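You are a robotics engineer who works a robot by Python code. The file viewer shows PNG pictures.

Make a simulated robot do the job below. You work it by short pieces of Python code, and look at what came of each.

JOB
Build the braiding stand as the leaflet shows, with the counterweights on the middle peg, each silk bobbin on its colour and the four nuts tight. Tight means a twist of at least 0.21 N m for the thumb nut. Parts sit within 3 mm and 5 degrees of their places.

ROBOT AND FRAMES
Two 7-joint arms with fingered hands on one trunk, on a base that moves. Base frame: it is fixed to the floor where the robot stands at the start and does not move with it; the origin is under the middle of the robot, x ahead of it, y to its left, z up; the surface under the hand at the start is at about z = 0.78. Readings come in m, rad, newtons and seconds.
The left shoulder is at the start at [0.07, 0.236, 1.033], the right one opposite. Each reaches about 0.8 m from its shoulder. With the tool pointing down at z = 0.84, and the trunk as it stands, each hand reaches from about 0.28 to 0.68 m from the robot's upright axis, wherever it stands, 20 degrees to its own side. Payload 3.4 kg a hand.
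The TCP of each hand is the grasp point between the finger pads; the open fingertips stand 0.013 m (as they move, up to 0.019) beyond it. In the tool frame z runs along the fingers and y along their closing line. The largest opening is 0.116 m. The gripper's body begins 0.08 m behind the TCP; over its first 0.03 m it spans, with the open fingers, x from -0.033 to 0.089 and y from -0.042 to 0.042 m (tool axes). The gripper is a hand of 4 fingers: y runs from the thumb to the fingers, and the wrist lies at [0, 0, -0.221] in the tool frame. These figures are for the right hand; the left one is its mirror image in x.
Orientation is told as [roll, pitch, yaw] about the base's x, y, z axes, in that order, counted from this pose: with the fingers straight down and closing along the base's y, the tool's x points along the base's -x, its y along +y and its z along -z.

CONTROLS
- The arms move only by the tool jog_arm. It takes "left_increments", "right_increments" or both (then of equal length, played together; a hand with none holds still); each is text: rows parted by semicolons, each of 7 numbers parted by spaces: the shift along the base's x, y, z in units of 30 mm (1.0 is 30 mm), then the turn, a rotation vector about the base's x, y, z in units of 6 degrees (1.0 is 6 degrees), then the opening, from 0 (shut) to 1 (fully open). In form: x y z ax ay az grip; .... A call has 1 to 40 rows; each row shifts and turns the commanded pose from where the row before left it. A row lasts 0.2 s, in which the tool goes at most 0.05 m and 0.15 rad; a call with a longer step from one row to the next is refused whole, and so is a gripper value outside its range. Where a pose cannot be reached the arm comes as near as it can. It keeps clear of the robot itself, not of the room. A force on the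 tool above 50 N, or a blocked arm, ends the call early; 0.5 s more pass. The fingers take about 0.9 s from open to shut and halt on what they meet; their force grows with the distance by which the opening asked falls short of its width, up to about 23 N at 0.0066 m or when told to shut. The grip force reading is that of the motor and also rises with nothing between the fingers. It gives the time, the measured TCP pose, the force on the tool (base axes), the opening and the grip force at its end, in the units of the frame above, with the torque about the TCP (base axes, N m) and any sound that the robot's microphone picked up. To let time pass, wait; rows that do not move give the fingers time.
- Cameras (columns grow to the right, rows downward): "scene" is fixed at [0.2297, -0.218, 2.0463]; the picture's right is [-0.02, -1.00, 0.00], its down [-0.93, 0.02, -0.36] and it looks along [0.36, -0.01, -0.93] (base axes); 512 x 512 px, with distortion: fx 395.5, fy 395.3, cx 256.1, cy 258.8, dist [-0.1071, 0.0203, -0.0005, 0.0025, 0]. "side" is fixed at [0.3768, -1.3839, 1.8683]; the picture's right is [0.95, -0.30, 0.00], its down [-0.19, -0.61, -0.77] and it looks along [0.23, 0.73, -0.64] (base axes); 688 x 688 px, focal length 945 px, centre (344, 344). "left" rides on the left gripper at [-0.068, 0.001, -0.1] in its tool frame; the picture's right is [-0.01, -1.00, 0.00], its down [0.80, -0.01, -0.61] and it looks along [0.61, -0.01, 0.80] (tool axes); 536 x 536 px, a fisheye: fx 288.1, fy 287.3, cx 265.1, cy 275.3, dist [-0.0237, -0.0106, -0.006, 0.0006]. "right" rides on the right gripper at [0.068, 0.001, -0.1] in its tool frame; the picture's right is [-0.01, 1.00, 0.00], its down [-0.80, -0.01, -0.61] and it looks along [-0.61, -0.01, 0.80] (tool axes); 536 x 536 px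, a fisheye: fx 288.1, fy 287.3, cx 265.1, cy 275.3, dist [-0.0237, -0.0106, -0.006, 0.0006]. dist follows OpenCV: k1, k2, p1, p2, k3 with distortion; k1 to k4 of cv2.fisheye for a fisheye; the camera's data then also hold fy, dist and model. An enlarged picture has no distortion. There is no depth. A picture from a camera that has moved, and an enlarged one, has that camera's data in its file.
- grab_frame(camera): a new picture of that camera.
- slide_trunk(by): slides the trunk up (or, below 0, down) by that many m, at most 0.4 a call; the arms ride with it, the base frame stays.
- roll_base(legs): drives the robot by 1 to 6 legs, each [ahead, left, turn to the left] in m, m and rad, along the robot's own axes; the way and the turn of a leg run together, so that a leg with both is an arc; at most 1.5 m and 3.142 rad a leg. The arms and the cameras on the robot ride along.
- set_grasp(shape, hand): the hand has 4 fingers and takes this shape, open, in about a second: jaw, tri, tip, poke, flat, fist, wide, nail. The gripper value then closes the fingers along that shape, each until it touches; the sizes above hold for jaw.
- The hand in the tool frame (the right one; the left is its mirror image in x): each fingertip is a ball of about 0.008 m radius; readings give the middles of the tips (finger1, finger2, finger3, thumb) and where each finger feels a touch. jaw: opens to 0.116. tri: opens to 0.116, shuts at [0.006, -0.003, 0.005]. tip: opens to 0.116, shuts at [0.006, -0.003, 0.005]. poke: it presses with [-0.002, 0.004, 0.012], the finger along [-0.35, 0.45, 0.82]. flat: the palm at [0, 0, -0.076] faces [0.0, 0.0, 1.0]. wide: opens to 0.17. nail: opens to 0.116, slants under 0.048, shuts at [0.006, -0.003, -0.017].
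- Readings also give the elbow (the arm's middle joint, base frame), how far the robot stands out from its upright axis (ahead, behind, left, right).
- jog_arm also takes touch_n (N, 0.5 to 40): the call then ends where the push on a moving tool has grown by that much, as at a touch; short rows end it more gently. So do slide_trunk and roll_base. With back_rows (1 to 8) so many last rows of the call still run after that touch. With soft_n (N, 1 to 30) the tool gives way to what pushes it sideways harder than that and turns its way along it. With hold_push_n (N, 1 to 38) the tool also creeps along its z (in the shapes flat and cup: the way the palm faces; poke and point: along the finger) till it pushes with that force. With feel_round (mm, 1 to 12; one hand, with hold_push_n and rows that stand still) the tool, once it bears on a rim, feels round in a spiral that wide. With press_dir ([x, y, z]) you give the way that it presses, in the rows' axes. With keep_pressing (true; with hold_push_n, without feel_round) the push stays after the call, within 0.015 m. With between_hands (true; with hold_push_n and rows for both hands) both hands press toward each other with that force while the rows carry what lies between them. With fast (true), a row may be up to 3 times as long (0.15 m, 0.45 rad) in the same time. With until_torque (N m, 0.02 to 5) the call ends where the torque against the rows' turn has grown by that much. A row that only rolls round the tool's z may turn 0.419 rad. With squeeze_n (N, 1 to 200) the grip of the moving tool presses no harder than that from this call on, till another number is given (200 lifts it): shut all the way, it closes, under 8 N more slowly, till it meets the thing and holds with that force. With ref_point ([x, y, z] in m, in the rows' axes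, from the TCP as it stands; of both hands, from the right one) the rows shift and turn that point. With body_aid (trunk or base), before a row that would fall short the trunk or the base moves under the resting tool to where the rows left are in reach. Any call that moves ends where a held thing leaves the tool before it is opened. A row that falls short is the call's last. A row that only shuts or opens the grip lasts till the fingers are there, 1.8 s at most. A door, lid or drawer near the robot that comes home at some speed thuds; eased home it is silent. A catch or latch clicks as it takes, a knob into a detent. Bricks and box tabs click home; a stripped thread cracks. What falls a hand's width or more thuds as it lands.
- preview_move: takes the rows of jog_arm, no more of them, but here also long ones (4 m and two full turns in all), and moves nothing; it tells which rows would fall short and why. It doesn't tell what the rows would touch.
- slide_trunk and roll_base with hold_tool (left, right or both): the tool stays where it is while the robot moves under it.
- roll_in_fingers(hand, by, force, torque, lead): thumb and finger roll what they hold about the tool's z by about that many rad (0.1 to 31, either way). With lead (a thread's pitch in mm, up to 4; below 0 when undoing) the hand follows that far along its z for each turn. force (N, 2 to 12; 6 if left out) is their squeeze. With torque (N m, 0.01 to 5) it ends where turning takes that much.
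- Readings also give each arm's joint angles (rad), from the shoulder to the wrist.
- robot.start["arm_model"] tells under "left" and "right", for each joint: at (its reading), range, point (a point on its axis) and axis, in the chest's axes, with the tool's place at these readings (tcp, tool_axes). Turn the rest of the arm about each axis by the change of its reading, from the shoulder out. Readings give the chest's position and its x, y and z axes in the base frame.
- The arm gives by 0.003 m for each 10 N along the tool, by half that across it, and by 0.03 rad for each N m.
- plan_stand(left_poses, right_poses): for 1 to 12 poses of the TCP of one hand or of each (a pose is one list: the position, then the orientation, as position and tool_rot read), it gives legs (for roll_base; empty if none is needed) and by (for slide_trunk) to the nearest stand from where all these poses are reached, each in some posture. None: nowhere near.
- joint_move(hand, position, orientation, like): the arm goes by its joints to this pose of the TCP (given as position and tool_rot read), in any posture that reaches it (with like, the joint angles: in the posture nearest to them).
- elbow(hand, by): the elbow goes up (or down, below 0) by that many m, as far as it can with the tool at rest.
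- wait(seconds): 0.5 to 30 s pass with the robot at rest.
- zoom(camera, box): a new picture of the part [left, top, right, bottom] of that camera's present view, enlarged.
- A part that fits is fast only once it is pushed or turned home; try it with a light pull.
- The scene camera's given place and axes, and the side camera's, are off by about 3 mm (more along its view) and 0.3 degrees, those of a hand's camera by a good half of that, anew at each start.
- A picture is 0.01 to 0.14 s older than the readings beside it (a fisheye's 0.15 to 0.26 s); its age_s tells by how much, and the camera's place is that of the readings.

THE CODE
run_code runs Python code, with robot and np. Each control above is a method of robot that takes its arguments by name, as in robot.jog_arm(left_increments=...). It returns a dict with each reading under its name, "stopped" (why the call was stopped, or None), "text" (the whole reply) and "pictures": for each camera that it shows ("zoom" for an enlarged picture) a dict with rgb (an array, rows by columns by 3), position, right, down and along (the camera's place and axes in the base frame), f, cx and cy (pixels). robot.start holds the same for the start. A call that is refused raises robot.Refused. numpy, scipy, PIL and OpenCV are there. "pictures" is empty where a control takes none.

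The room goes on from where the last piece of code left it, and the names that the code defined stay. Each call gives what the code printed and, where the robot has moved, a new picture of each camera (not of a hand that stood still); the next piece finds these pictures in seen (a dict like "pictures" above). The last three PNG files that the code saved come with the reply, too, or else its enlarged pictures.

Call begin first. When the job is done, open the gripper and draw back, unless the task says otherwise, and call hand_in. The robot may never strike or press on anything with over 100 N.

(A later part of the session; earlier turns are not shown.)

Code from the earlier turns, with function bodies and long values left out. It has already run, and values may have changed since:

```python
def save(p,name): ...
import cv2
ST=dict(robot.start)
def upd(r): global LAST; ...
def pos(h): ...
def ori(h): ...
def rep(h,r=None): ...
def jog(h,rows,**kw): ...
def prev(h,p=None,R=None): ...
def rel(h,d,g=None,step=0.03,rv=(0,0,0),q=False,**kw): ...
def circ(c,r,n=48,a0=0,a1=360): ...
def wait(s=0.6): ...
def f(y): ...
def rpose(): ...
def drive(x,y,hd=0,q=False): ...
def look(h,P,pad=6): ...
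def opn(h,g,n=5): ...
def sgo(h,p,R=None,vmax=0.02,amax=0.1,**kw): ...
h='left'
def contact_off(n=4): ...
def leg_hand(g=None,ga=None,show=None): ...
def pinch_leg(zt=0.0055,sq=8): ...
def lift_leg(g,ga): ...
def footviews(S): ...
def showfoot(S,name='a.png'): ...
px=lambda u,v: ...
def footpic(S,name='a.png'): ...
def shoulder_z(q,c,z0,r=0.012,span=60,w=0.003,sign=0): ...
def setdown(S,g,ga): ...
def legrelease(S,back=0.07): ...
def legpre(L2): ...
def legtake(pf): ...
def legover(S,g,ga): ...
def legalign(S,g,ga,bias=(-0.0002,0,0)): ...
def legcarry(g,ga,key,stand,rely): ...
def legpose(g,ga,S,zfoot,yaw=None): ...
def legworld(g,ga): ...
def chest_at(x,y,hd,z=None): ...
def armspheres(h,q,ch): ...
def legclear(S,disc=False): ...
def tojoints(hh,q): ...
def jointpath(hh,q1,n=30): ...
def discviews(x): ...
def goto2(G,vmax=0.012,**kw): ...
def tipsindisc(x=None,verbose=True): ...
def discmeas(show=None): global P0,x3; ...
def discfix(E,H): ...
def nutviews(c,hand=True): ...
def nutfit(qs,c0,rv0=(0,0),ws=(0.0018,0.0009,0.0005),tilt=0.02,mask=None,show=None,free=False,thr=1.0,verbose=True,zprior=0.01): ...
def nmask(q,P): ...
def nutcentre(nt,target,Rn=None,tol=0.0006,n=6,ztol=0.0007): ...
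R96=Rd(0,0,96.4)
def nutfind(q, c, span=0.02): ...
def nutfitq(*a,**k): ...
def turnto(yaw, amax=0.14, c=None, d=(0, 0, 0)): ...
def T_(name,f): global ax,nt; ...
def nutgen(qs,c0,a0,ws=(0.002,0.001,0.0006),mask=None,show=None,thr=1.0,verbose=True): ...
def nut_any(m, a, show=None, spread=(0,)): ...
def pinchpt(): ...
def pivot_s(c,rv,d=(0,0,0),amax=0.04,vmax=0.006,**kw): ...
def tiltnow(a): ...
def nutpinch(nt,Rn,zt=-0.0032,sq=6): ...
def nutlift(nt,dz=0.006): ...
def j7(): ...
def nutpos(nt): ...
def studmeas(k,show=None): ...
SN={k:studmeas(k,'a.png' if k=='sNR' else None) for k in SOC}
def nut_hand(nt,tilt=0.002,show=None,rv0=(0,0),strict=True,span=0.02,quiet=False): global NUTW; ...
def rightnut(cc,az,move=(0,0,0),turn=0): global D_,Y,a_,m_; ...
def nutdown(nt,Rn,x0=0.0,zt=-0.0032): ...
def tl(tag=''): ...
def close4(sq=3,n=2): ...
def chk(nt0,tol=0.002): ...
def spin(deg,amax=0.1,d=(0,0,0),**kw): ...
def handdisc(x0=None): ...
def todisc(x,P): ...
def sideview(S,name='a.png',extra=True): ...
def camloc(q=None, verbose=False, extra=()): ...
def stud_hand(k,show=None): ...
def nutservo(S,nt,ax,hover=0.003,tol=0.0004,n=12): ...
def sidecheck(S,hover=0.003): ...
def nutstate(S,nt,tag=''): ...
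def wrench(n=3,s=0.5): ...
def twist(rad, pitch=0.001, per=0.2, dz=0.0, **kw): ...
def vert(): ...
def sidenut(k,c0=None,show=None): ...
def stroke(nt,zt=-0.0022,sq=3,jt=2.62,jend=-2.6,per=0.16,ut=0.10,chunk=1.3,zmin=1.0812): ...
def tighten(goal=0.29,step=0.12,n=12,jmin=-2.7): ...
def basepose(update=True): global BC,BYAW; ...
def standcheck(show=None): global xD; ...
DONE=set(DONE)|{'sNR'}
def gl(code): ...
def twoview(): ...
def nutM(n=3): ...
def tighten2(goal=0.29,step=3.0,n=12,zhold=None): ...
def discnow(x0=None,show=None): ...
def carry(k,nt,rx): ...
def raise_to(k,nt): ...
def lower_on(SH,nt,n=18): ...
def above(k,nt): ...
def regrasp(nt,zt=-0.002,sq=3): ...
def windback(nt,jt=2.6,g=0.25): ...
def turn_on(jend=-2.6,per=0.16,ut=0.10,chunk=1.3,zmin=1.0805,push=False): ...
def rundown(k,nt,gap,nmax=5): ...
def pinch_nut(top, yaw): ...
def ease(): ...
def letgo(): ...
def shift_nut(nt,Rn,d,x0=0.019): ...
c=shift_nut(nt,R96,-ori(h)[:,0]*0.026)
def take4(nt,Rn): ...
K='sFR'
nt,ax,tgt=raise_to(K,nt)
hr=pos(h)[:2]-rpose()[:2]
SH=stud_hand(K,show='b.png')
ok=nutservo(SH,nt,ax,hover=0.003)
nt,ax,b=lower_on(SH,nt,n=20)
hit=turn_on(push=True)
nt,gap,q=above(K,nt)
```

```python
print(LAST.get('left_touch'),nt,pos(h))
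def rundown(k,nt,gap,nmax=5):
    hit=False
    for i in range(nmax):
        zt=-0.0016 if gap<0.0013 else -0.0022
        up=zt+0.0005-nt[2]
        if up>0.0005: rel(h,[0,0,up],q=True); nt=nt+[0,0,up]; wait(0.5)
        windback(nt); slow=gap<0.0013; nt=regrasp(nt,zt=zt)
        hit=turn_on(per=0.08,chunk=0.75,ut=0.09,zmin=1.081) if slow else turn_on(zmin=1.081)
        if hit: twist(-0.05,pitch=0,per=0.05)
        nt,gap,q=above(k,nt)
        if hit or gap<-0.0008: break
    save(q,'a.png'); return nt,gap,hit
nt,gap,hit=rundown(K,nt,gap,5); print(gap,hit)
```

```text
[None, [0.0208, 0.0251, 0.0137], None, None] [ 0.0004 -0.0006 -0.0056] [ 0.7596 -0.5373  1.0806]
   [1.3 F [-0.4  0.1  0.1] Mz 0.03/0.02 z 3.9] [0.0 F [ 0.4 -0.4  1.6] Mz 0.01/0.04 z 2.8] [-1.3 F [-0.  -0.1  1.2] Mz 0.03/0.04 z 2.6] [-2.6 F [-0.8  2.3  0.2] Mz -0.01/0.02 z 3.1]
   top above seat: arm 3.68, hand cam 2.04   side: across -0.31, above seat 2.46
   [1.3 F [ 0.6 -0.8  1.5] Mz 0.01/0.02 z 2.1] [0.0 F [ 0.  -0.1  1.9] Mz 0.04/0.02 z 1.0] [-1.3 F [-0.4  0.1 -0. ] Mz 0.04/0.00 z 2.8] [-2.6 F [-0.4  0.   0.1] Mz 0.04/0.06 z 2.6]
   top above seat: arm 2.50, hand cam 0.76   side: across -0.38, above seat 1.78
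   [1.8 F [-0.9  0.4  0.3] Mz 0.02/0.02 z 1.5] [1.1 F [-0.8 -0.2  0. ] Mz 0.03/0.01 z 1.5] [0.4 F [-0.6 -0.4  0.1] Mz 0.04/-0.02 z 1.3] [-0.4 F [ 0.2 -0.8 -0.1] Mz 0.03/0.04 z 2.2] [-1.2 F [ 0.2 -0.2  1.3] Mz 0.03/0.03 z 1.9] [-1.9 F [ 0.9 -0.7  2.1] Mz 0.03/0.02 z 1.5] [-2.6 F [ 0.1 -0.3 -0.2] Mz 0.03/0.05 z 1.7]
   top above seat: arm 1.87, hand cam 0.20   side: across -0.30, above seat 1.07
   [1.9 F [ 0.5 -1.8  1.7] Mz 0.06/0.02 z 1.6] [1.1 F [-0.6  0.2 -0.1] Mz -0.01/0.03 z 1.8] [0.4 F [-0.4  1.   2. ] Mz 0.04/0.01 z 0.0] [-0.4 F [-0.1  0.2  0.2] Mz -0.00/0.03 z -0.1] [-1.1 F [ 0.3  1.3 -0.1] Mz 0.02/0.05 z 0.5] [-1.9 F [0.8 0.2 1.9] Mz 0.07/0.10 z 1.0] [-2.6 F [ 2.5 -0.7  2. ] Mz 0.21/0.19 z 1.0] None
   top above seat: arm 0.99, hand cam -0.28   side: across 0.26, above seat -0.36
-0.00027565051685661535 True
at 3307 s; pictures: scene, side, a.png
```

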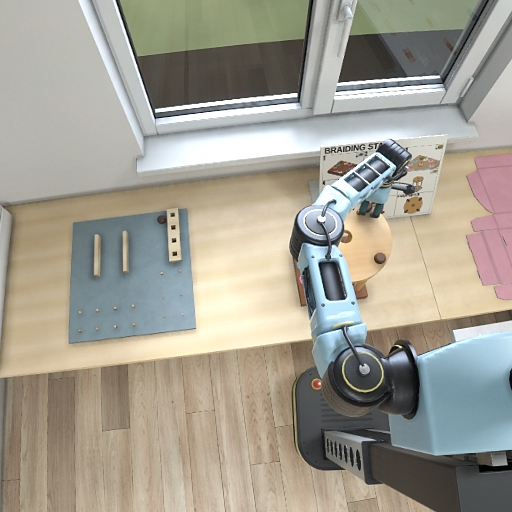

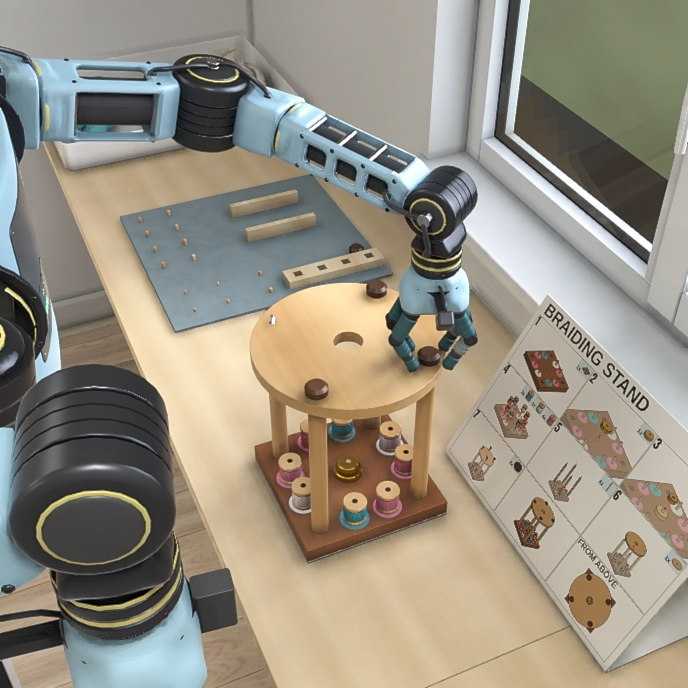

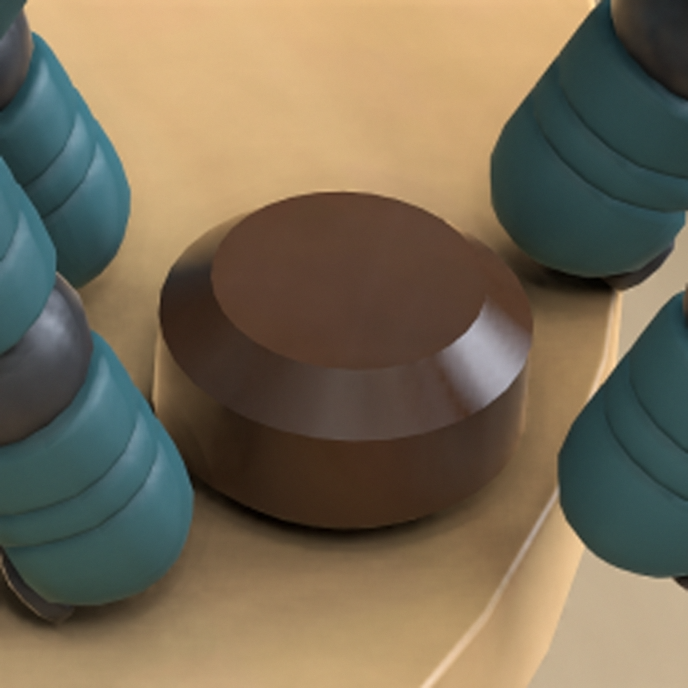

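```python
top=nutpos(nt); DONE.add(K)
rel(h,[0,0,0.02],q=True,touch_n=3); windback(nt,2.05,0.33); print(np.degrees(ST['left_tool_rot']))
nt=pinch_nut(top,np.degrees(ST['left_tool_rot'][2]))
log=tighten2(goal=0.315,n=22,step=4.0); print(nutM(8)); xg=discnow(); basepose(update=False); twoview()
```

```text
[ -0.5157  -0.1146 159.8552]
L t 3314.8 p [ 0.7738 -0.5434  1.1019] rot [  0.3  -0.2 159.9] F [-0.3, -0.2, -0.7] M [0.0, -0.03, -0.04] gap 0.0375 gf 0.1  
   nut in hand [-16.92   0.35  20.47] lean [ 0.  -0.2] 133 / 137 mad 0.23
   nut in hand [-16.97   0.26  20.07] lean [ 0.  -0.2] 133 / 137 mad 0.22
   nut in hand [-20.54  -0.21   8.13] lean [ 0.1 -0.2] 134 / 138 mad 0.21
   nut in hand [-18.72   0.08   8.47] lean [ 0.1 -0.2] 134 / 138 mad 0.24
   nut in hand [-18.72   0.09   8.3 ] lean [ 0.1 -0.2] 135 / 138 mad 0.22
   nut in hand [-18.7   -0.22  -2.22] lean [ 0.1 -0.1] 132 / 138 mad 0.23
   tips [[-0.0194, 0.0208, 0.005], [0.0193, 0.0076, 0.0044], [0.0186, -0.0038, 0.0044], [-0.019, -0.0219, 0.0031]] touch [[-0.0201, 0.0156, 0.0051], None, None, [-0.019, -0.0162, 0.0037]] gap 0.0178 gf 4.4
    4 [-0.01 -1.14  0.22] [-0.017 -0.009  0.02 ] [ 0.7755 -0.5447  1.0791]
   tips [[-0.0191, 0.0192, 0.0043], [0.0198, 0.0066, 0.0037], [0.019, -0.0026, 0.0044], [-0.0189, -0.0204, 0.0042]] touch [[-0.0199, 0.0139, 0.0046], None, None, [-0.0196, -0.0147, 0.0039]] gap 0.0173 gf 23.0
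    200 [ 0.46 -0.7  -0.35] [-0.03   0.008  0.015] [ 0.7757 -0.5447  1.0787]
   j7 1.894 F [ 2.67 -1.56  1.94] M [-0.046  0.02   0.134] c [ 0.7576 -0.5398  1.0795] tips [[-19.1, 19.2, 4.3], [-18.9, -20.4, 4.2]]  []
   j7 1.831 F [ 1.2  -0.19 -0.29] M [-0.033  0.013  0.131] c [ 0.7592 -0.5389  1.0794] tips [[-19.1, 19.2, 4.3], [-18.9, -20.4, 4.2]]  []
   j7 1.763 F [-0.28 -0.1  -0.04] M [-0.029 -0.     0.146] c [ 0.7579 -0.5388  1.08  ] tips [[-19.1, 19.2, 4.3], [-18.9, -20.4, 4.2]]  []
   j7 1.691 F [ 0.8  -2.18  4.02] M [-0.049  0.051  0.195] c [ 0.7588 -0.5379  1.0786] tips [[-19.1, 19.2, 4.3], [-18.9, -20.4, 4.2]]  []
   j7 1.627 F [-1.14 -0.6   0.08] M [-0.039 -0.026  0.181] c [ 0.759  -0.5387  1.0789] tips [[-18.3, 17.4, 4.0], [-18.9, -20.4, 4.2]]  []
   j7 1.562 F [-1.87 -0.3  -0.11] M [-0.024  0.008  0.188] c [ 0.7593 -0.5406  1.0799] tips [[-18.3, 17.4, 4.0], [-18.9, -20.4, 4.2]]  []
   j7 1.499 F [ 0.57 -1.9  -0.26] M [-0.015 -0.004  0.12 ] c [ 0.7585 -0.5397  1.0797] tips [[-18.3, 17.4, 4.0], [-18.1, -20.0, 4.0]]  []
   j7 1.435 F [ 1.88 -0.02  1.9 ] M [ 0.005 -0.018  0.131] c [ 0.7563 -0.5401  1.0785] tips [[-18.3, 17.4, 4.0], [-18.1, -20.0, 4.0]]  []
   j7 1.37 F [-0.78 -0.57 -0.08] M [-0.01  -0.002  0.192] c [ 0.7576 -0.5396  1.078 ] tips [[-18.3, 17.4, 4.0], [-19.6, -19.6, 4.9]]  []
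   j7 1.302 F [-1.5  -0.27  0.02] M [-0.029 -0.016  0.139] c [ 0.7592 -0.5402  1.0799] tips [[-18.3, 17.4, 4.0], [-19.6, -19.6, 4.9]]  []
   j7 1.251 F [ 0.37 -0.79  0.14] M [-0.039 -0.06   0.223] c [ 0.7576 -0.5406  1.0784] tips [[-18.3, 17.4, 4.0], [-19.6, -19.6, 4.9]]  []
   j7 1.183 F [ 0.29 -2.58  0.  ] M [-0.027 -0.026  0.213] c [ 0.7582 -0.5394  1.0784] tips [[-18.3, 17.4, 4.0], [-19.6, -19.6, 4.9]]  []
   j7 1.119 F [-0.66 -0.44 -0.01] M [-0.021 -0.006  0.115] c [ 0.7588 -0.5396  1.0777] tips [[-18.3, 17.4, 4.0], [-17.5, -19.4, 3.1]]  []
   j7 1.058 F [-0.65  0.06 -0.14] M [0.006 0.005 0.182] c [ 0.7568 -0.5394  1.0791] tips [[-18.3, 17.4, 4.0], [-19.0, -21.1, 3.3]]  []
   j7 0.99 F [-2.25 -2.22  0.15] M [-0.031  0.014  0.244] c [ 0.7587 -0.5391  1.0796] tips [[-18.3, 17.4, 4.0], [-19.0, -21.1, 3.3]]  []
   j7 0.934 F [-2.63 -0.78  0.05] M [-0.028  0.009  0.249] c [ 0.7578 -0.5415  1.0794] tips [[-18.3, 17.4, 4.0], [-19.0, -21.1, 3.3]]  []
   j7 0.864 F [-2.17 -0.34  0.85] M [0.002 0.001 0.262] c [ 0.7582 -0.5414  1.0785] tips [[-18.3, 17.4, 4.0], [-19.0, -21.1, 3.3]]  []
   j7 0.803 F [-2.17 -2.57  0.11] M [-0.032 -0.032  0.287] c [ 0.7562 -0.5405  1.0781] tips [[-18.3, 17.4, 4.0], [-20.4, -19.5, 4.9]]  []
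   j7 0.745 F [ 1.41 -2.46  0.08] M [-0.038 -0.028  0.201] c [ 0.7563 -0.5401  1.0791] tips [[-18.3, 17.4, 4.0], [-18.0, -19.8, 4.1]]  []
   j7 0.681 F [-2.91 -0.15 -0.06] M [-0.098  0.008  0.303] c [ 0.7567 -0.5399  1.0786] tips [[-18.3, 17.4, 4.0], [-19.2, -19.8, 3.0]]  []
   j7 0.618 F [-2.39  0.1   0.22] M [-0.044  0.005  0.285] c [ 0.757  -0.5403  1.0793] tips [[-18.3, 17.4, 4.0], [-19.2, -19.8, 3.0]]  []
   j7 0.543 F [-2.31 -3.99  0.27] M [-0.042  0.035  0.062] c [ 0.7545 -0.5415  1.0797] tips [[-18.7, 16.9, 3.7], [-19.8, -20.2, 2.4]]  []
(array([-2.1513, -4.1675,  0.2562]), array([-0.0336,  0.0239,  0.0584]))
disc c [ 0.673  -0.468   1.0661] tilt [0.02 0.25] yaw 5.98 n 184 res 0.41
   disc off base centre [0.94 0.61] yaw off -0.18 height 0.29
   base moved in all [1.02 0.62 0.  ] deg -0.07 n 299 mad 0.10
at 3409 s; pictures: scene, left, side, a.png
```

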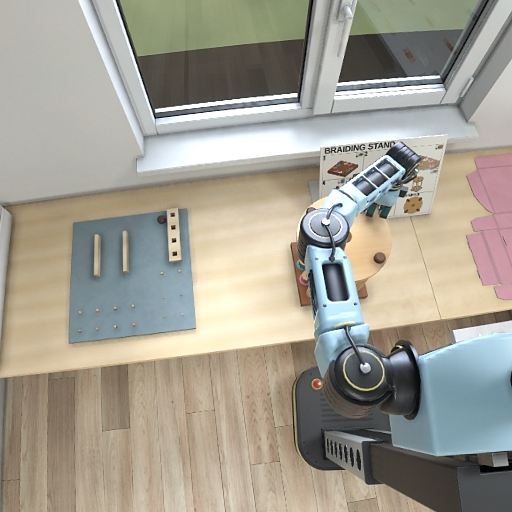

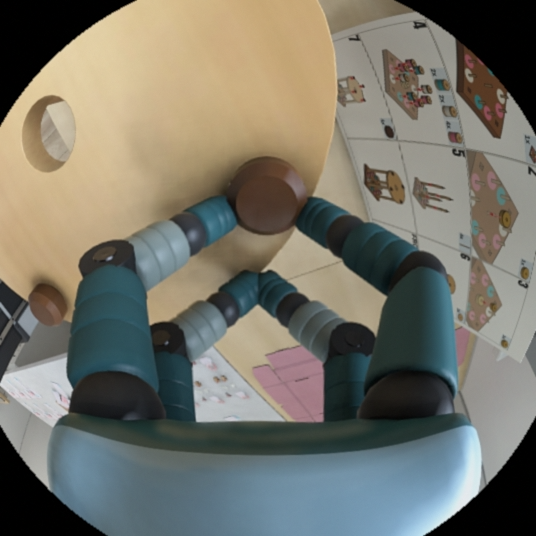

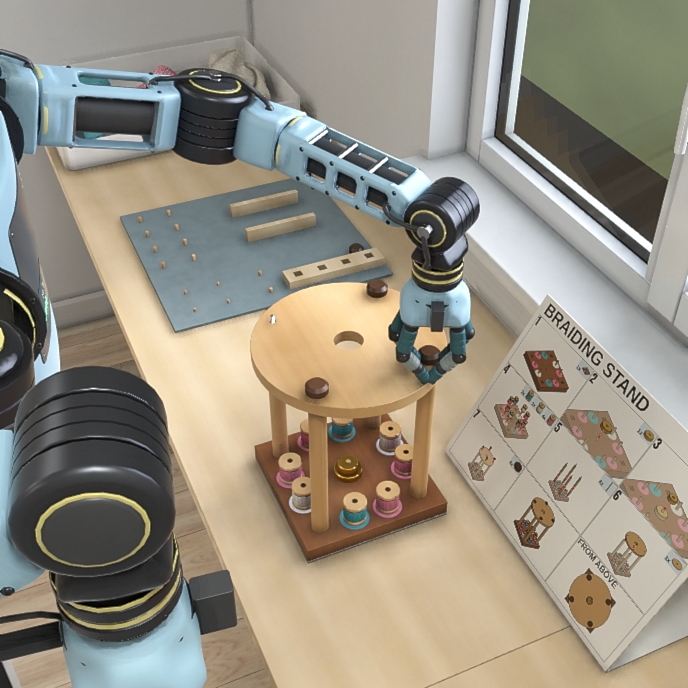

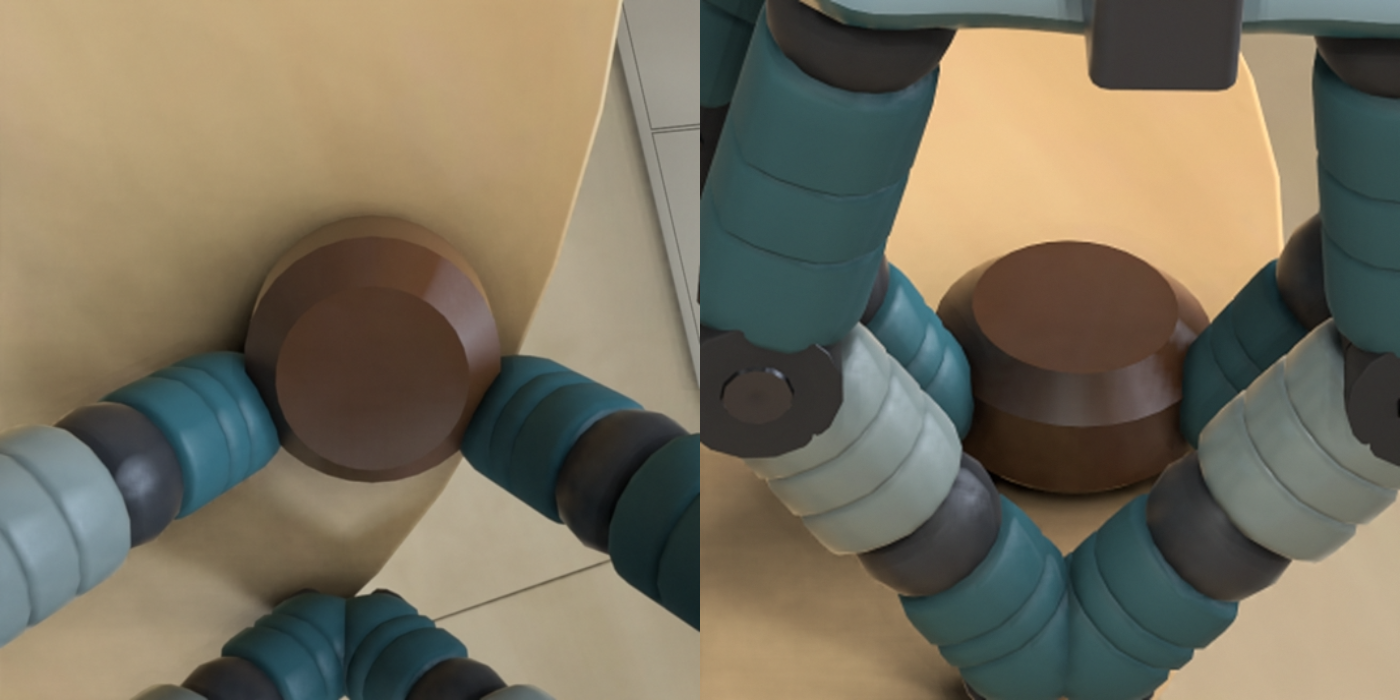

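```python
letgo(); wait(); nt=ori(h).T@(top-pos(h)); nt,ax=nut_hand(nt); top=nutpos(nt); print(top); standcheck()
nt=pinch_nut(top,150)
log=tighten2(goal=0.31,n=8,step=3.0); print(nutM(8)); nt,ax=nut_hand(nt,strict=False); twoview()
```

```text
open y [ 28.3  26.3 -26.9 -27.3] z [4.2 4.7 4.7 4.8] gf 0.0 gap 0.0388 touch [1, 1, 0, 0] 
    [0.03 0.86 4.03] [ 0.12  0.11 -0.01]
Traceback (most recent call last):
  File "code213", line 1, in <module>
    letgo(); wait(); nt=ori(h).T@(top-pos(h)); nt,ax=nut_hand(nt); top=nutpos(nt); print(top); standcheck()
    ~~~~~^^
  File "code203", line 22, in letgo
    jog(h,[[0,0,0,0,0,0,0]]*3,squeeze_n=2); opn(h,0.33); tl('   open'); F,M=wrench(1); print('   ',F,M); assert np.linalg.norm(F)<3
                                                                                                                ^^^^^^^^^^^^^^^^^^^
AssertionError
at 3414 s; pictures: scene, left, side
```

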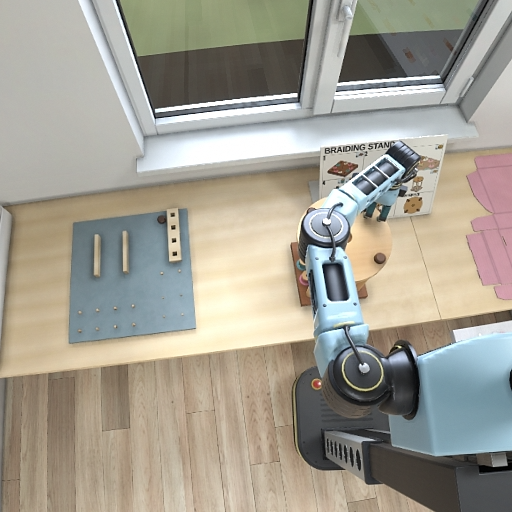

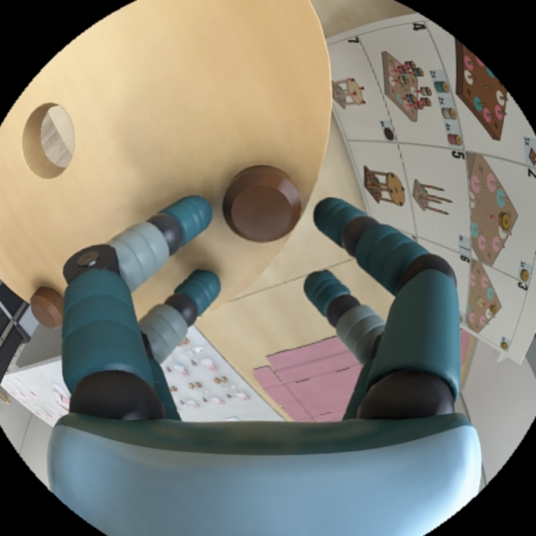

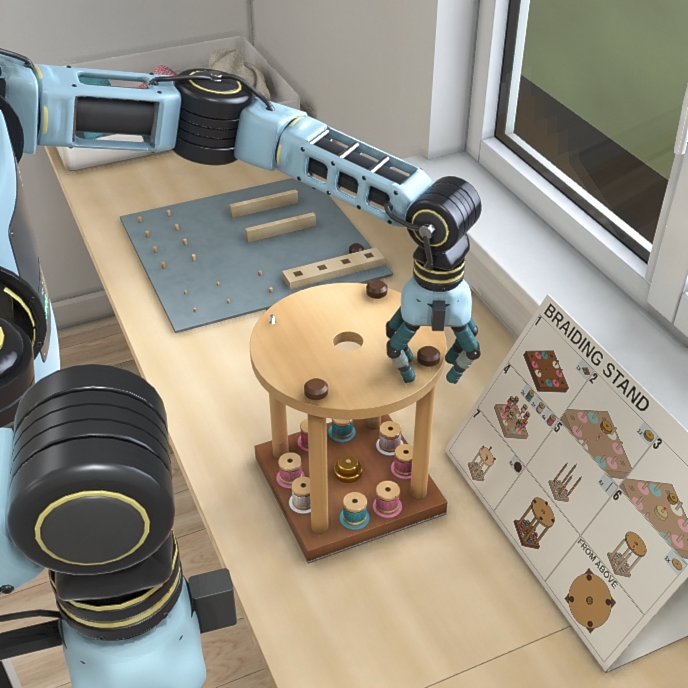

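```python
def letgo():
    jog(h,[[0,0,0,0,0,0,0]]*3,squeeze_n=2); jog(h,[[0,0,0.03,0,0,0,0.33]]+[[0,0,0,0,0,0,0.33]]*7); tl('   open'); F,M=wrench(1); print('   ',F,M)
    assert np.linalg.norm(F[:2])<3 and np.all(abs(np.array(ST['left_fingertips'])[:,1])>0.024)
    r=rel(h,[0,0,0.03],q=True); assert not r['stopped']
rel(h,[0,0,0.03],q=True); wait(); nt=ori(h).T@(top-pos(h)); nt,ax=nut_hand(nt); top=nutpos(nt); print(top); standcheck()
nt=pinch_nut(top,150)
log=tighten2(goal=0.31,n=8,step=3.0); print(nutM(8)); nt,ax=nut_hand(nt,strict=False); twoview()
```

```text
nut in hand [-22.37  -0.7   25.52] lean [-0.1 -0.5] 130 / 138 mad 0.22
[ 0.7576 -0.5373  1.0818]
   base moved in all [1.02 0.62 0.  ] deg -0.06 n 304 mad 0.10
disc c [ 0.6721 -0.4688  1.0658] tilt [0.13 0.13] yaw 6.24 n 173 res 0.38
   disc off base centre [-0.05 -0.37] yaw off 0.09 height -0.03
L t 3418.7 p [ 0.7741 -0.547   1.1021] rot [ -0.2  -0.2 150.3] F [0.1, 0.6, -0.4] M [0.03, -0.04, 0.03] gap 0.0387 gf 0.1  
   nut in hand [-18.69  -0.19  20.23] lean [0.4 0.1] 135 / 138 mad 0.19
   nut in hand [-18.66  -0.13  20.33] lean [0.4 0.1] 132 / 138 mad 0.19
   nut in hand [-18.85   0.48   7.93] lean [0.3 0.1] 137 / 139 mad 0.21
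   nut in hand [-18.88   0.42   7.81] lean [0.4 0.1] 138 / 139 mad 0.21
   nut in hand [-20.79  -0.36  -1.72] lean [0.3 0.1] 133 / 137 mad 0.23
   nut in hand [-19.43   0.29  -2.38] lean [0.3 0.2] 137 / 137 mad 0.24
   tips [[-0.0192, 0.0219, 0.0037], [0.0185, 0.0066, 0.0042], [0.0193, -0.0062, 0.0042], [-0.019, -0.0203, 0.0052]] touch [[-0.0193, 0.0154, 0.0037], None, None, [-0.0197, -0.0133, 0.005]] gap 0.0172 gf 2.9
    4 [ 0.9   0.44 -0.31] [-0.019 -0.026 -0.034] [ 0.775  -0.5458  1.0804]
   tips [[-0.0191, 0.0223, 0.0037], [0.0186, 0.0046, 0.0032], [0.0191, -0.0038, 0.003], [-0.0188, -0.0186, 0.0033]] touch [[-0.0201, 0.0159, 0.004], None, None, [-0.0206, -0.0137, 0.0039]] gap 0.0159 gf 22.7
    200 [ 2.63 -0.   -0.46] [-0.041 -0.017  0.035] [ 0.7743 -0.5472  1.0815]
   j7 1.761 F [ 3.18 -0.46 -0.8 ] M [-0.02  -0.035  0.162] c [ 0.7581 -0.5381  1.0799] tips [[-18.5, 20.0, 3.9], [-18.8, -18.6, 3.3]]  []
   j7 1.712 F [ 0.95 -0.54 -1.39] M [-0.029 -0.021  0.195] c [ 0.7586 -0.5379  1.081 ] tips [[-19.3, 19.8, 3.4], [-18.8, -18.6, 3.3]]  []
   j7 1.669 F [ 2.74  0.45 -1.11] M [-0.029 -0.046  0.226] c [ 0.7586 -0.5366  1.0802] tips [[-19.3, 19.8, 3.4], [-18.8, -18.6, 3.3]]  []
   j7 1.616 F [ 1.33  0.41 -0.03] M [-0.018 -0.004  0.283] c [ 0.7569 -0.5376  1.0797] tips [[-19.3, 19.8, 3.4], [-19.7, -18.4, 3.9]]  []
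   j7 1.571 F [ 0.09 -0.04  0.13] M [-0.042 -0.048  0.321] c [ 0.7571 -0.5361  1.0812] tips [[-19.3, 19.8, 3.4], [-19.2, -18.3, 3.8]]  []
(array([ 0.0038,  0.3613, -0.0988]), array([-0.0376, -0.0436,  0.3337]))
   nut in hand [-18.86   0.8   -2.32] lean [0.1 0.1] 111 / 128 mad 0.26
at 3465 s; pictures: scene, left, side, a.png
```

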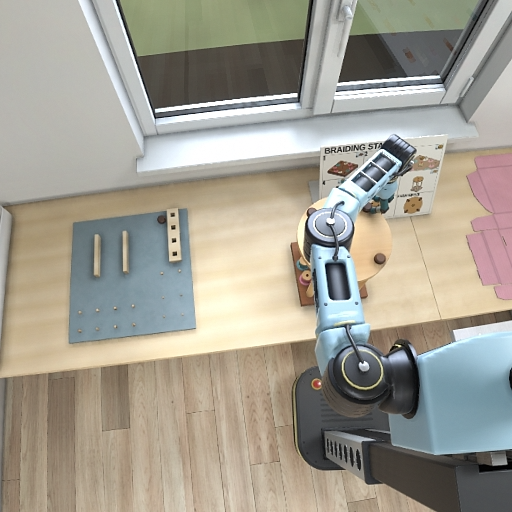

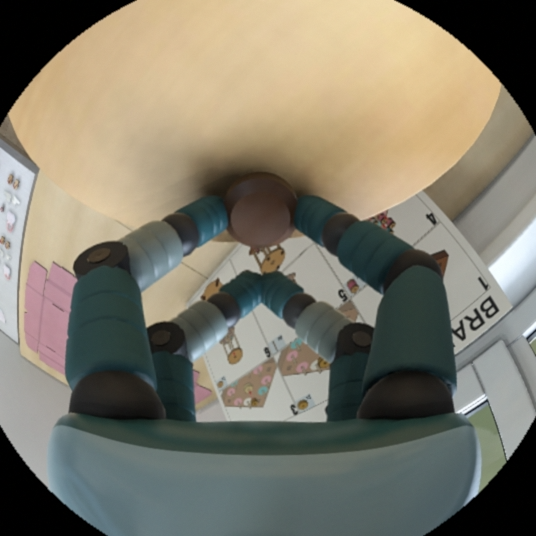

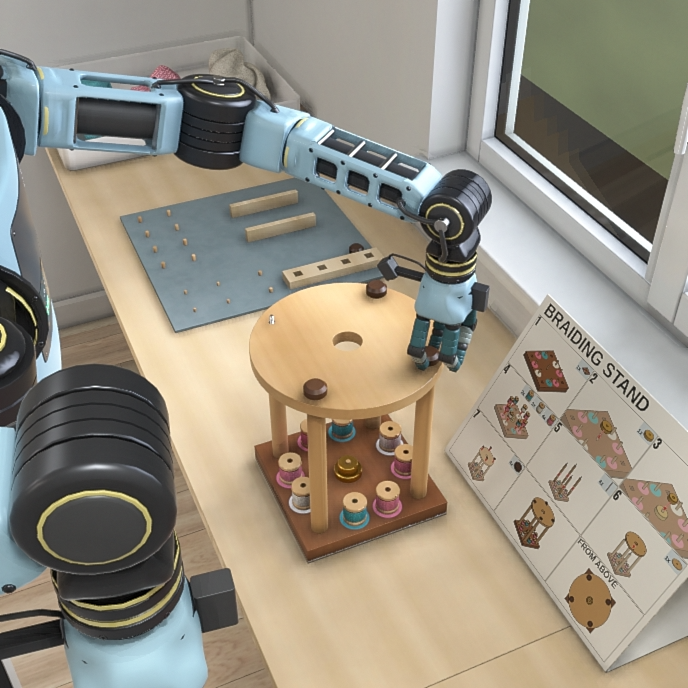

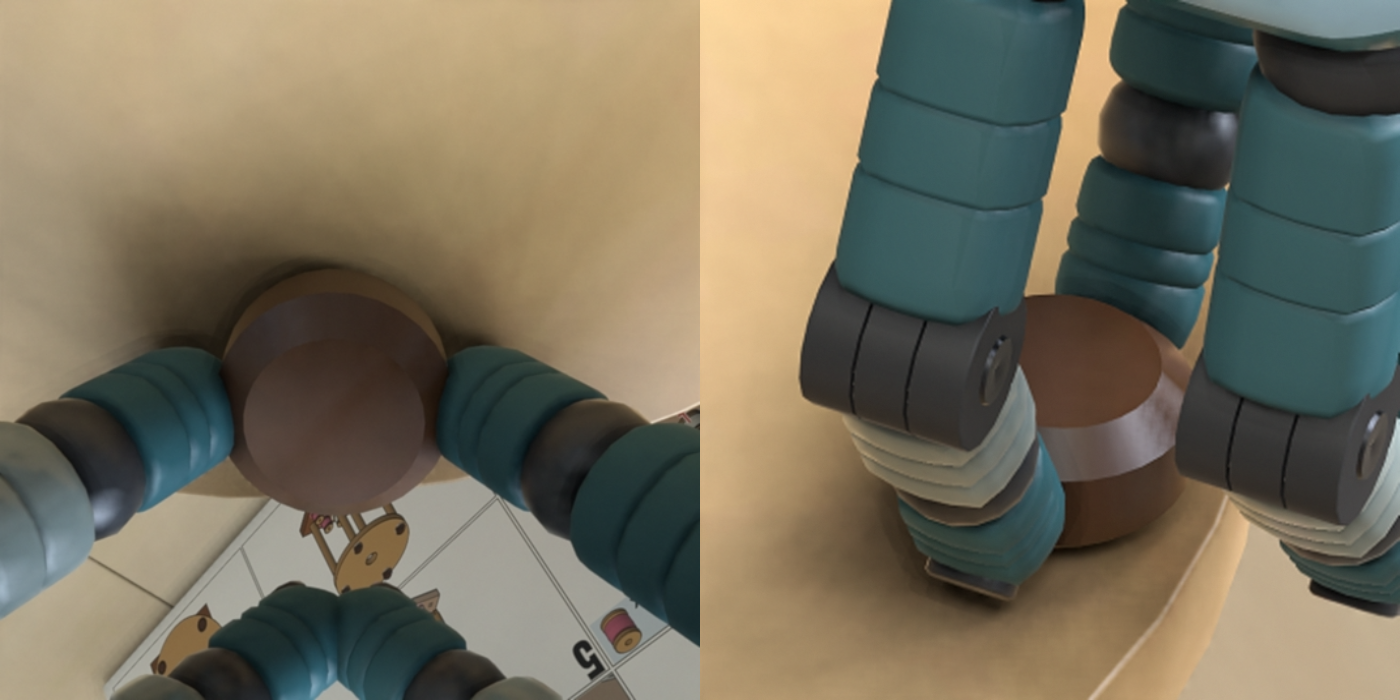

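```python
ease(); letgo()
sgo(h,np.r_[rpose()[0]+0.57,rpose()[1]+0.10,1.135],R96); print(j7())
drive(0.225,0.02); rep(h); standcheck()
r=upd(robot.slide_trunk(by=-0.27,touch_n=6)); rep(h)
c=np.r_[0.875,0.108,0.804]; sgo(h,c+[0,0.019,0.05],R96,vmax=0.008); wait()
nt=ori(h).T@(c-pos(h)); nt,ax=nut_hand(nt,strict=False); print(nutpos(nt)); q=look(h,np.vstack([circ(c,0.05)[0]])); save(cv2.resize(q['rgb'],(800,800)),'a.png')
```

```text
ease j7 1.571 [-0.23 -0.02  0.2 ] [-0.046 -0.047  0.31 ]
   ease j7 1.597 [1.74 1.17 0.46] [-0.017 -0.023  0.222]
   ease j7 1.621 [-1.92  0.68 -1.91] [-0.039 -0.033  0.093]
   ease j7 1.646 [0.25 0.61 0.  ] [-0.009 -0.062  0.029]
   open y [ 27.3  27.6 -26.8 -27.4] z [4.8 5.5 4.4 4.4] gf 0.1 gap 0.0379 touch [0, 0, 0, 0] 
    [-0.09  0.26 -0.1 ] [ 0.03 -0.01 -0.01]
L t 3483.7 p [ 0.765  -0.5056  1.1338] rot [-0.1  0.1 96.4] F [0.2, 0.0, -0.8] M [-0.02, 0.02, 0.0] gap 0.0379 gf 0.0  
0.915
robot [ 0.2301  0.031  -0.001 ] 
L t 3487.6 p [0.7938 0.1307 1.1342] rot [ 0.   0.1 96.5] F [0.4, 0.3, 0.1] M [0.01, -0.03, 0.0] gap 0.0379 gf 0.1  
   base moved in all [1.01 0.65 0.  ] deg -0.11 n 346 mad 0.11
disc c [ 0.672  -0.4687  1.0656] tilt [0.11 0.12] yaw 5.93 n 226 res 0.31
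   disc off base centre [-0.07 -0.32] yaw off -0.17 height -0.17
L t 3505.0 p [0.7956 0.1323 0.8643] rot [ 0.   0.1 96.5] F [0.6, -0.4, -0.7] M [0.01, 0.05, 0.02] gap 0.0379 gf 0.1  
Traceback (most recent call last):
  File "code215", line 5, in <module>
    c=np.r_[0.875,0.108,0.804]; sgo(h,c+[0,0.019,0.05],R96,vmax=0.008); wait()
                                ~~~^^^^^^^^^^^^^^^^^^^^^^^^^^^^^^^^^^^
  File "code53", line 14, in sgo
    if not t.startswith('every'): raise RuntimeError(t.split('\n')[0])
                                  ^^^^^^^^^^^^^^^^^^^^^^^^^^^^^^^^^^^^
RuntimeError: left hand would fall short: row 2 (row 2: the arm is stretched; short by 0.017 m and 0.0 rad; no clear posture reaches the last pose from here; it does with the base 0.1 m ahead and 0.0 to the left; it does with the tool turned by [0.052, -0.524, 0.0] rad about the base axes; with body_aid the robot looks for a place from which the rows are in reach)
at 3505 s; pictures: scene, right, left, side, 6218_zoom.png, 6220_zoom.png, 6222_zoom.png
```

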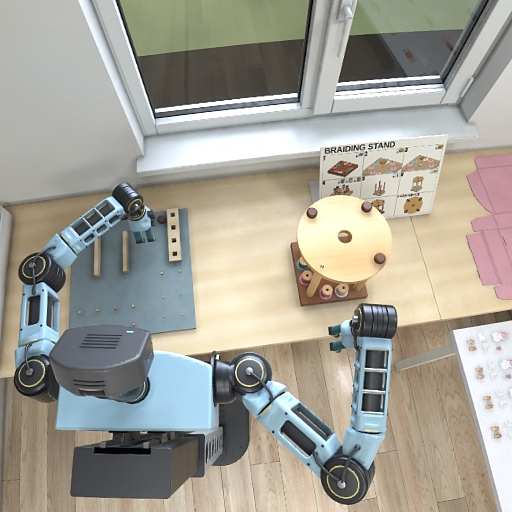

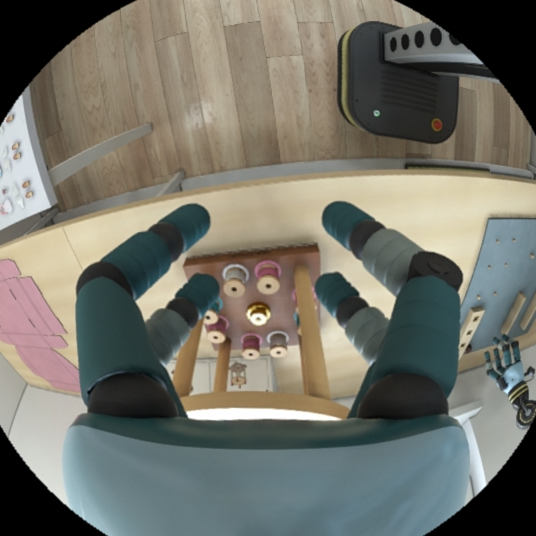

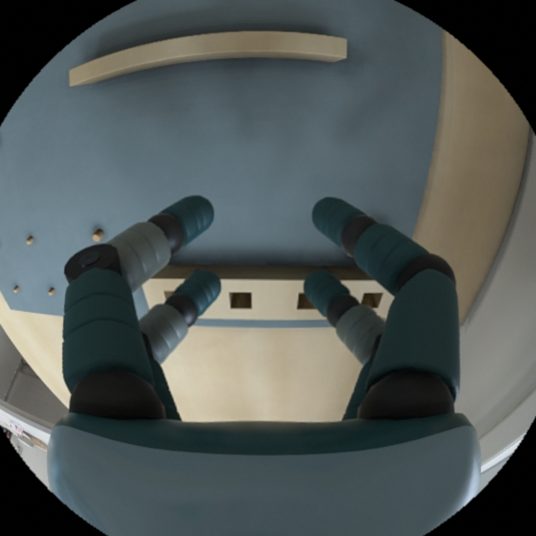

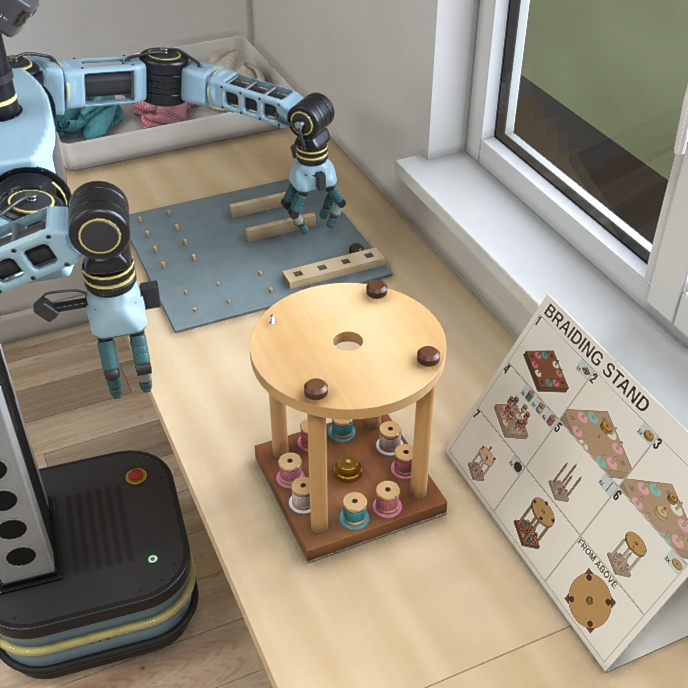

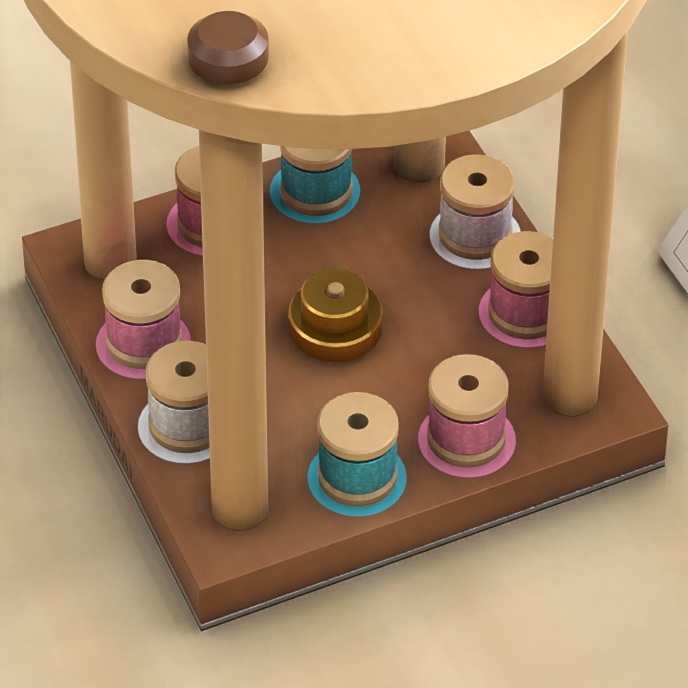

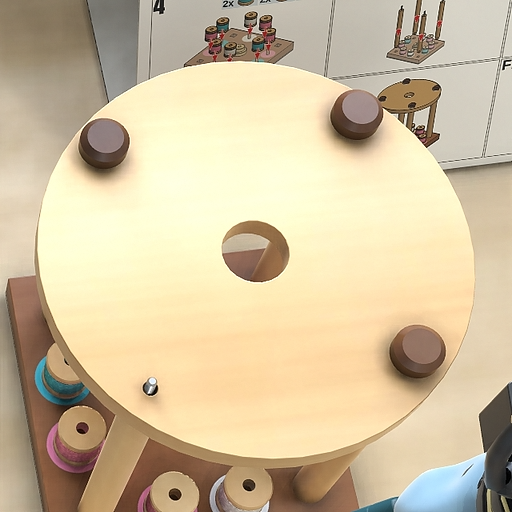

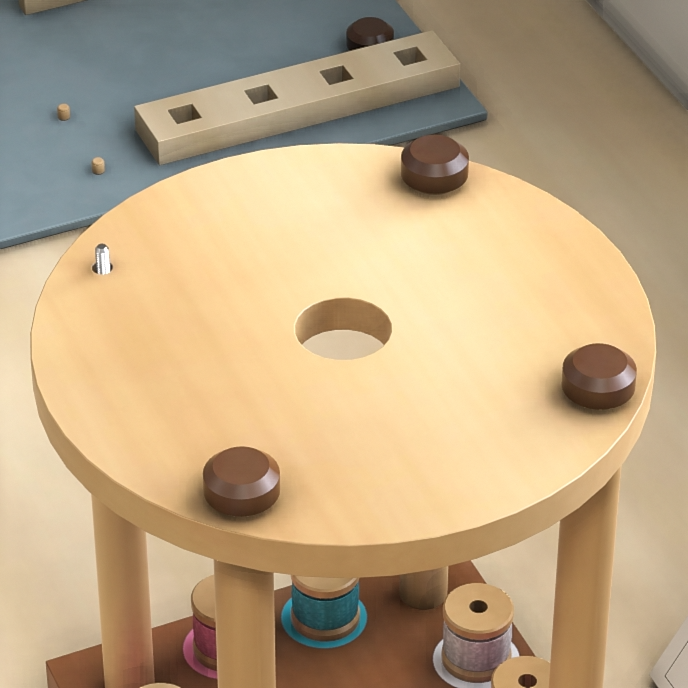

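```python
drive(0.218,-0.03,-12); rep(h); rep('right')
c=np.r_[0.875,0.108,0.804]; print(prev(h,c+[0,0.019,-0.004],R96).split('\n')[0]); sgo(h,c+[0,0.019,0.05],R96,vmax=0.012); wait()
nt=ori(h).T@(c-pos(h)); nt,ax=nut_hand(nt,strict=False); print(nutpos(nt), ST['left_joint angles']); q=look(h,np.vstack([circ(c,0.05)[0]])); save(cv2.resize(q['rgb'],(800,800)),'a.png')
```

```text
robot [ 0.2093 -0.0285 -0.208 ] 
L t 3506.6 p [ 0.7843 -0.0489  0.8647] rot [-0.1  0.2 84.8] F [-0.5, 0.3, 0.6] M [-0.02, 0.02, 0.02] gap 0.0379 gf 0.2  
R t 3506.6 p [ 0.2649 -0.5314  1.0744] rot [  0.2   0.5 -12.4] F [-0.6, -0.6, 0.6] M [0.04, -0.01, -0.01] gap 0.0455 gf 0.1  
every row is in reach
L t 3511.5 p [0.8732 0.1288 0.853 ] rot [ 0.1  0.1 96.1] F [0.5, 0.1, 0.1] M [-0.01, -0.01, 0.03] gap 0.0379 gf 0.0  
   nut in hand [22.69  2.47 48.4 ] lean [-0.1 -0. ] 136 / 137 mad 0.19
[0.8731 0.1058 0.8044] [1.407, 0.506, -1.482, 0.784, -1.676, 1.473, 0.586]
at 3512 s; pictures: scene, right, left, side, a.png
```

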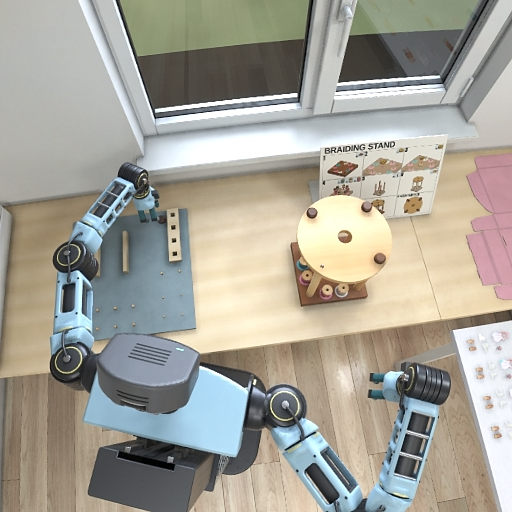

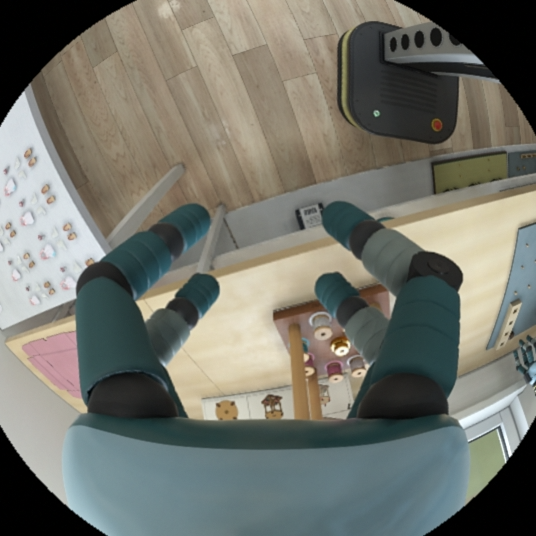

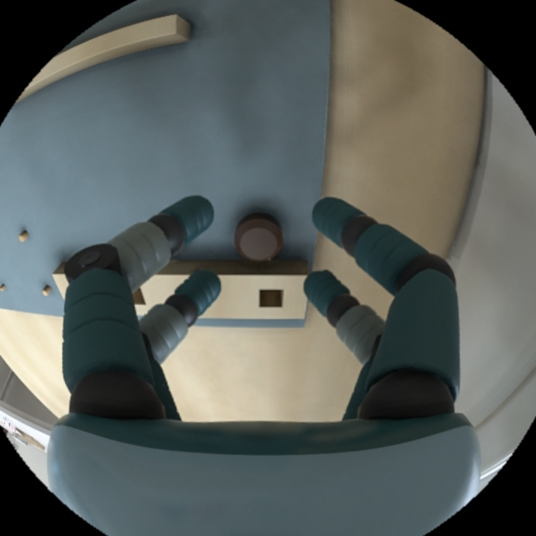

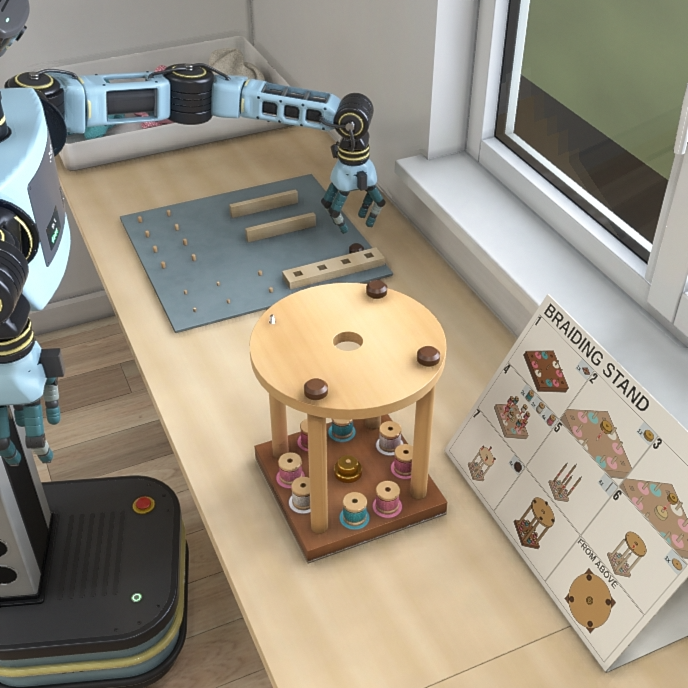

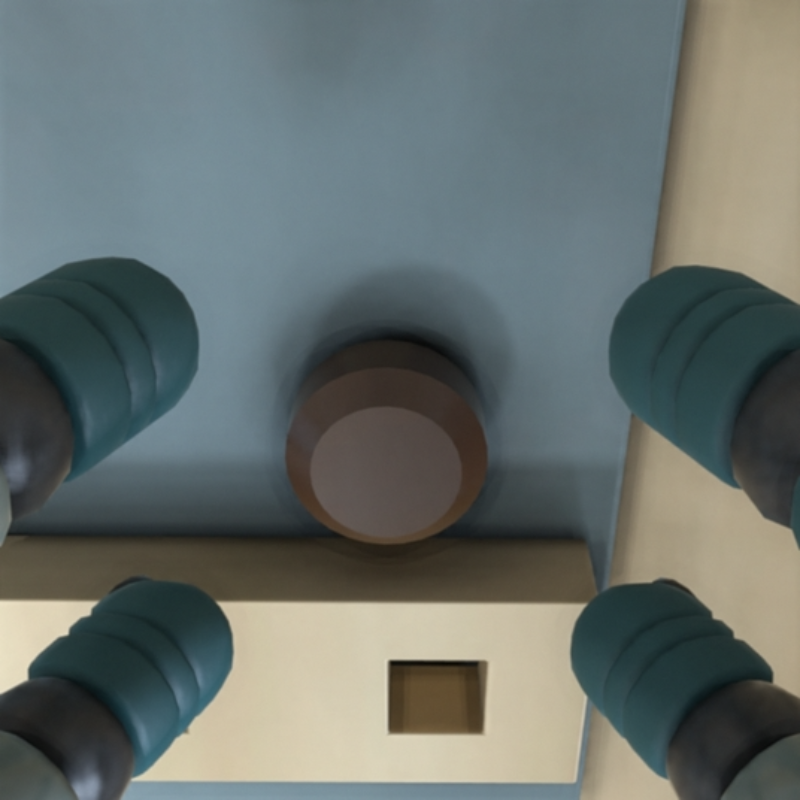

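```python
c=shift_nut(nt,R96,-ori(h)[:,0]*0.032+ori(h)[:,1]*0.045); print(c)
sgo(h,c+[0,0,0.025],R96,vmax=0.008); opn(h,0.27); wait(); nt=ori(h).T@(c-pos(h)); nt,ax=nut_hand(nt,show='a.png')
```

```text
nut in hand [22.84  2.56 48.78] lean [-0.1 -0. ] 136 / 138 mad 0.18
   nut in hand [18.72  0.25  9.72] lean [ 0.1 -0.1] 129 / 133 mad 0.17
   nut in hand [18.9   0.4  10.01] lean [-0.  -0.1] 129 / 134 mad 0.17
   nut in hand [18.69  0.47 -1.81] lean [ 0.2 -0. ] 128 / 136 mad 0.2
   nut in hand [18.76  0.5  -1.63] lean [ 0.1 -0. ] 130 / 137 mad 0.19
   nut in hand [19.24 -0.48 -2.2 ] lean [ 0.2 -0.1] 129 / 135 mad 0.17
[0.8711 0.1245 0.8028] [-0.31  0.28  0.  ]
   tips [[-0.0189, 0.008, 0.0048], [0.0192, 0.0207, 0.0049], [0.0189, -0.0218, 0.0045], [-0.0184, -0.0046, 0.0054]] touch [None, [0.0182, 0.0156, 0.0046], [0.0194, -0.014, 0.0049], None] gap 0.0039 gf 1.5
   nut in hand [19.12  0.31 -2.08] lean [ 0.2 -0.1] 116 / 131 mad 0.21
L t 3524.6 p [0.8707 0.1238 0.8045] rot [ 0.1  0.1 96.1] F [-0.3, 0.2, 0.1] M [0.0, 0.01, 0.02] gap 0.0039 gf 1.9  
L t 3529.3 p [0.8242 0.1526 0.8048] rot [ 0.   0.1 96.1] F [-0.1, 0.6, 0.4] M [0.02, -0.01, 0.03] gap 0.0038 gf 2.0  
   nut in hand [19.11  0.35 -2.05] lean [-0.  -0.3] 113 / 129 mad 0.21
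open y [ 27.4  27.  -27.2 -27.9] z [3.7 5.3 3.8 3.9] gf 0.0 gap 0.0388 touch [1, 1, 1, 1] 
   nut in hand [19.68  0.13 -2.86] lean [ 0.1 -0.1] 126 / 132 mad 0.23
[0.8254 0.1328 0.804 ]
L t 3540.4 p [0.8254 0.1345 0.8282] rot [ 0.1  0.1 96.1] F [0.4, -0.3, -0.9] M [0.0, 0.02, 0.02] gap 0.0392 gf 0.0  
   nut in hand [ 1.17  0.27 23.55] lean [-0.1 -0.1] 126 / 132 mad 0.24
at 3543 s; pictures: scene, left, side, a.png
```

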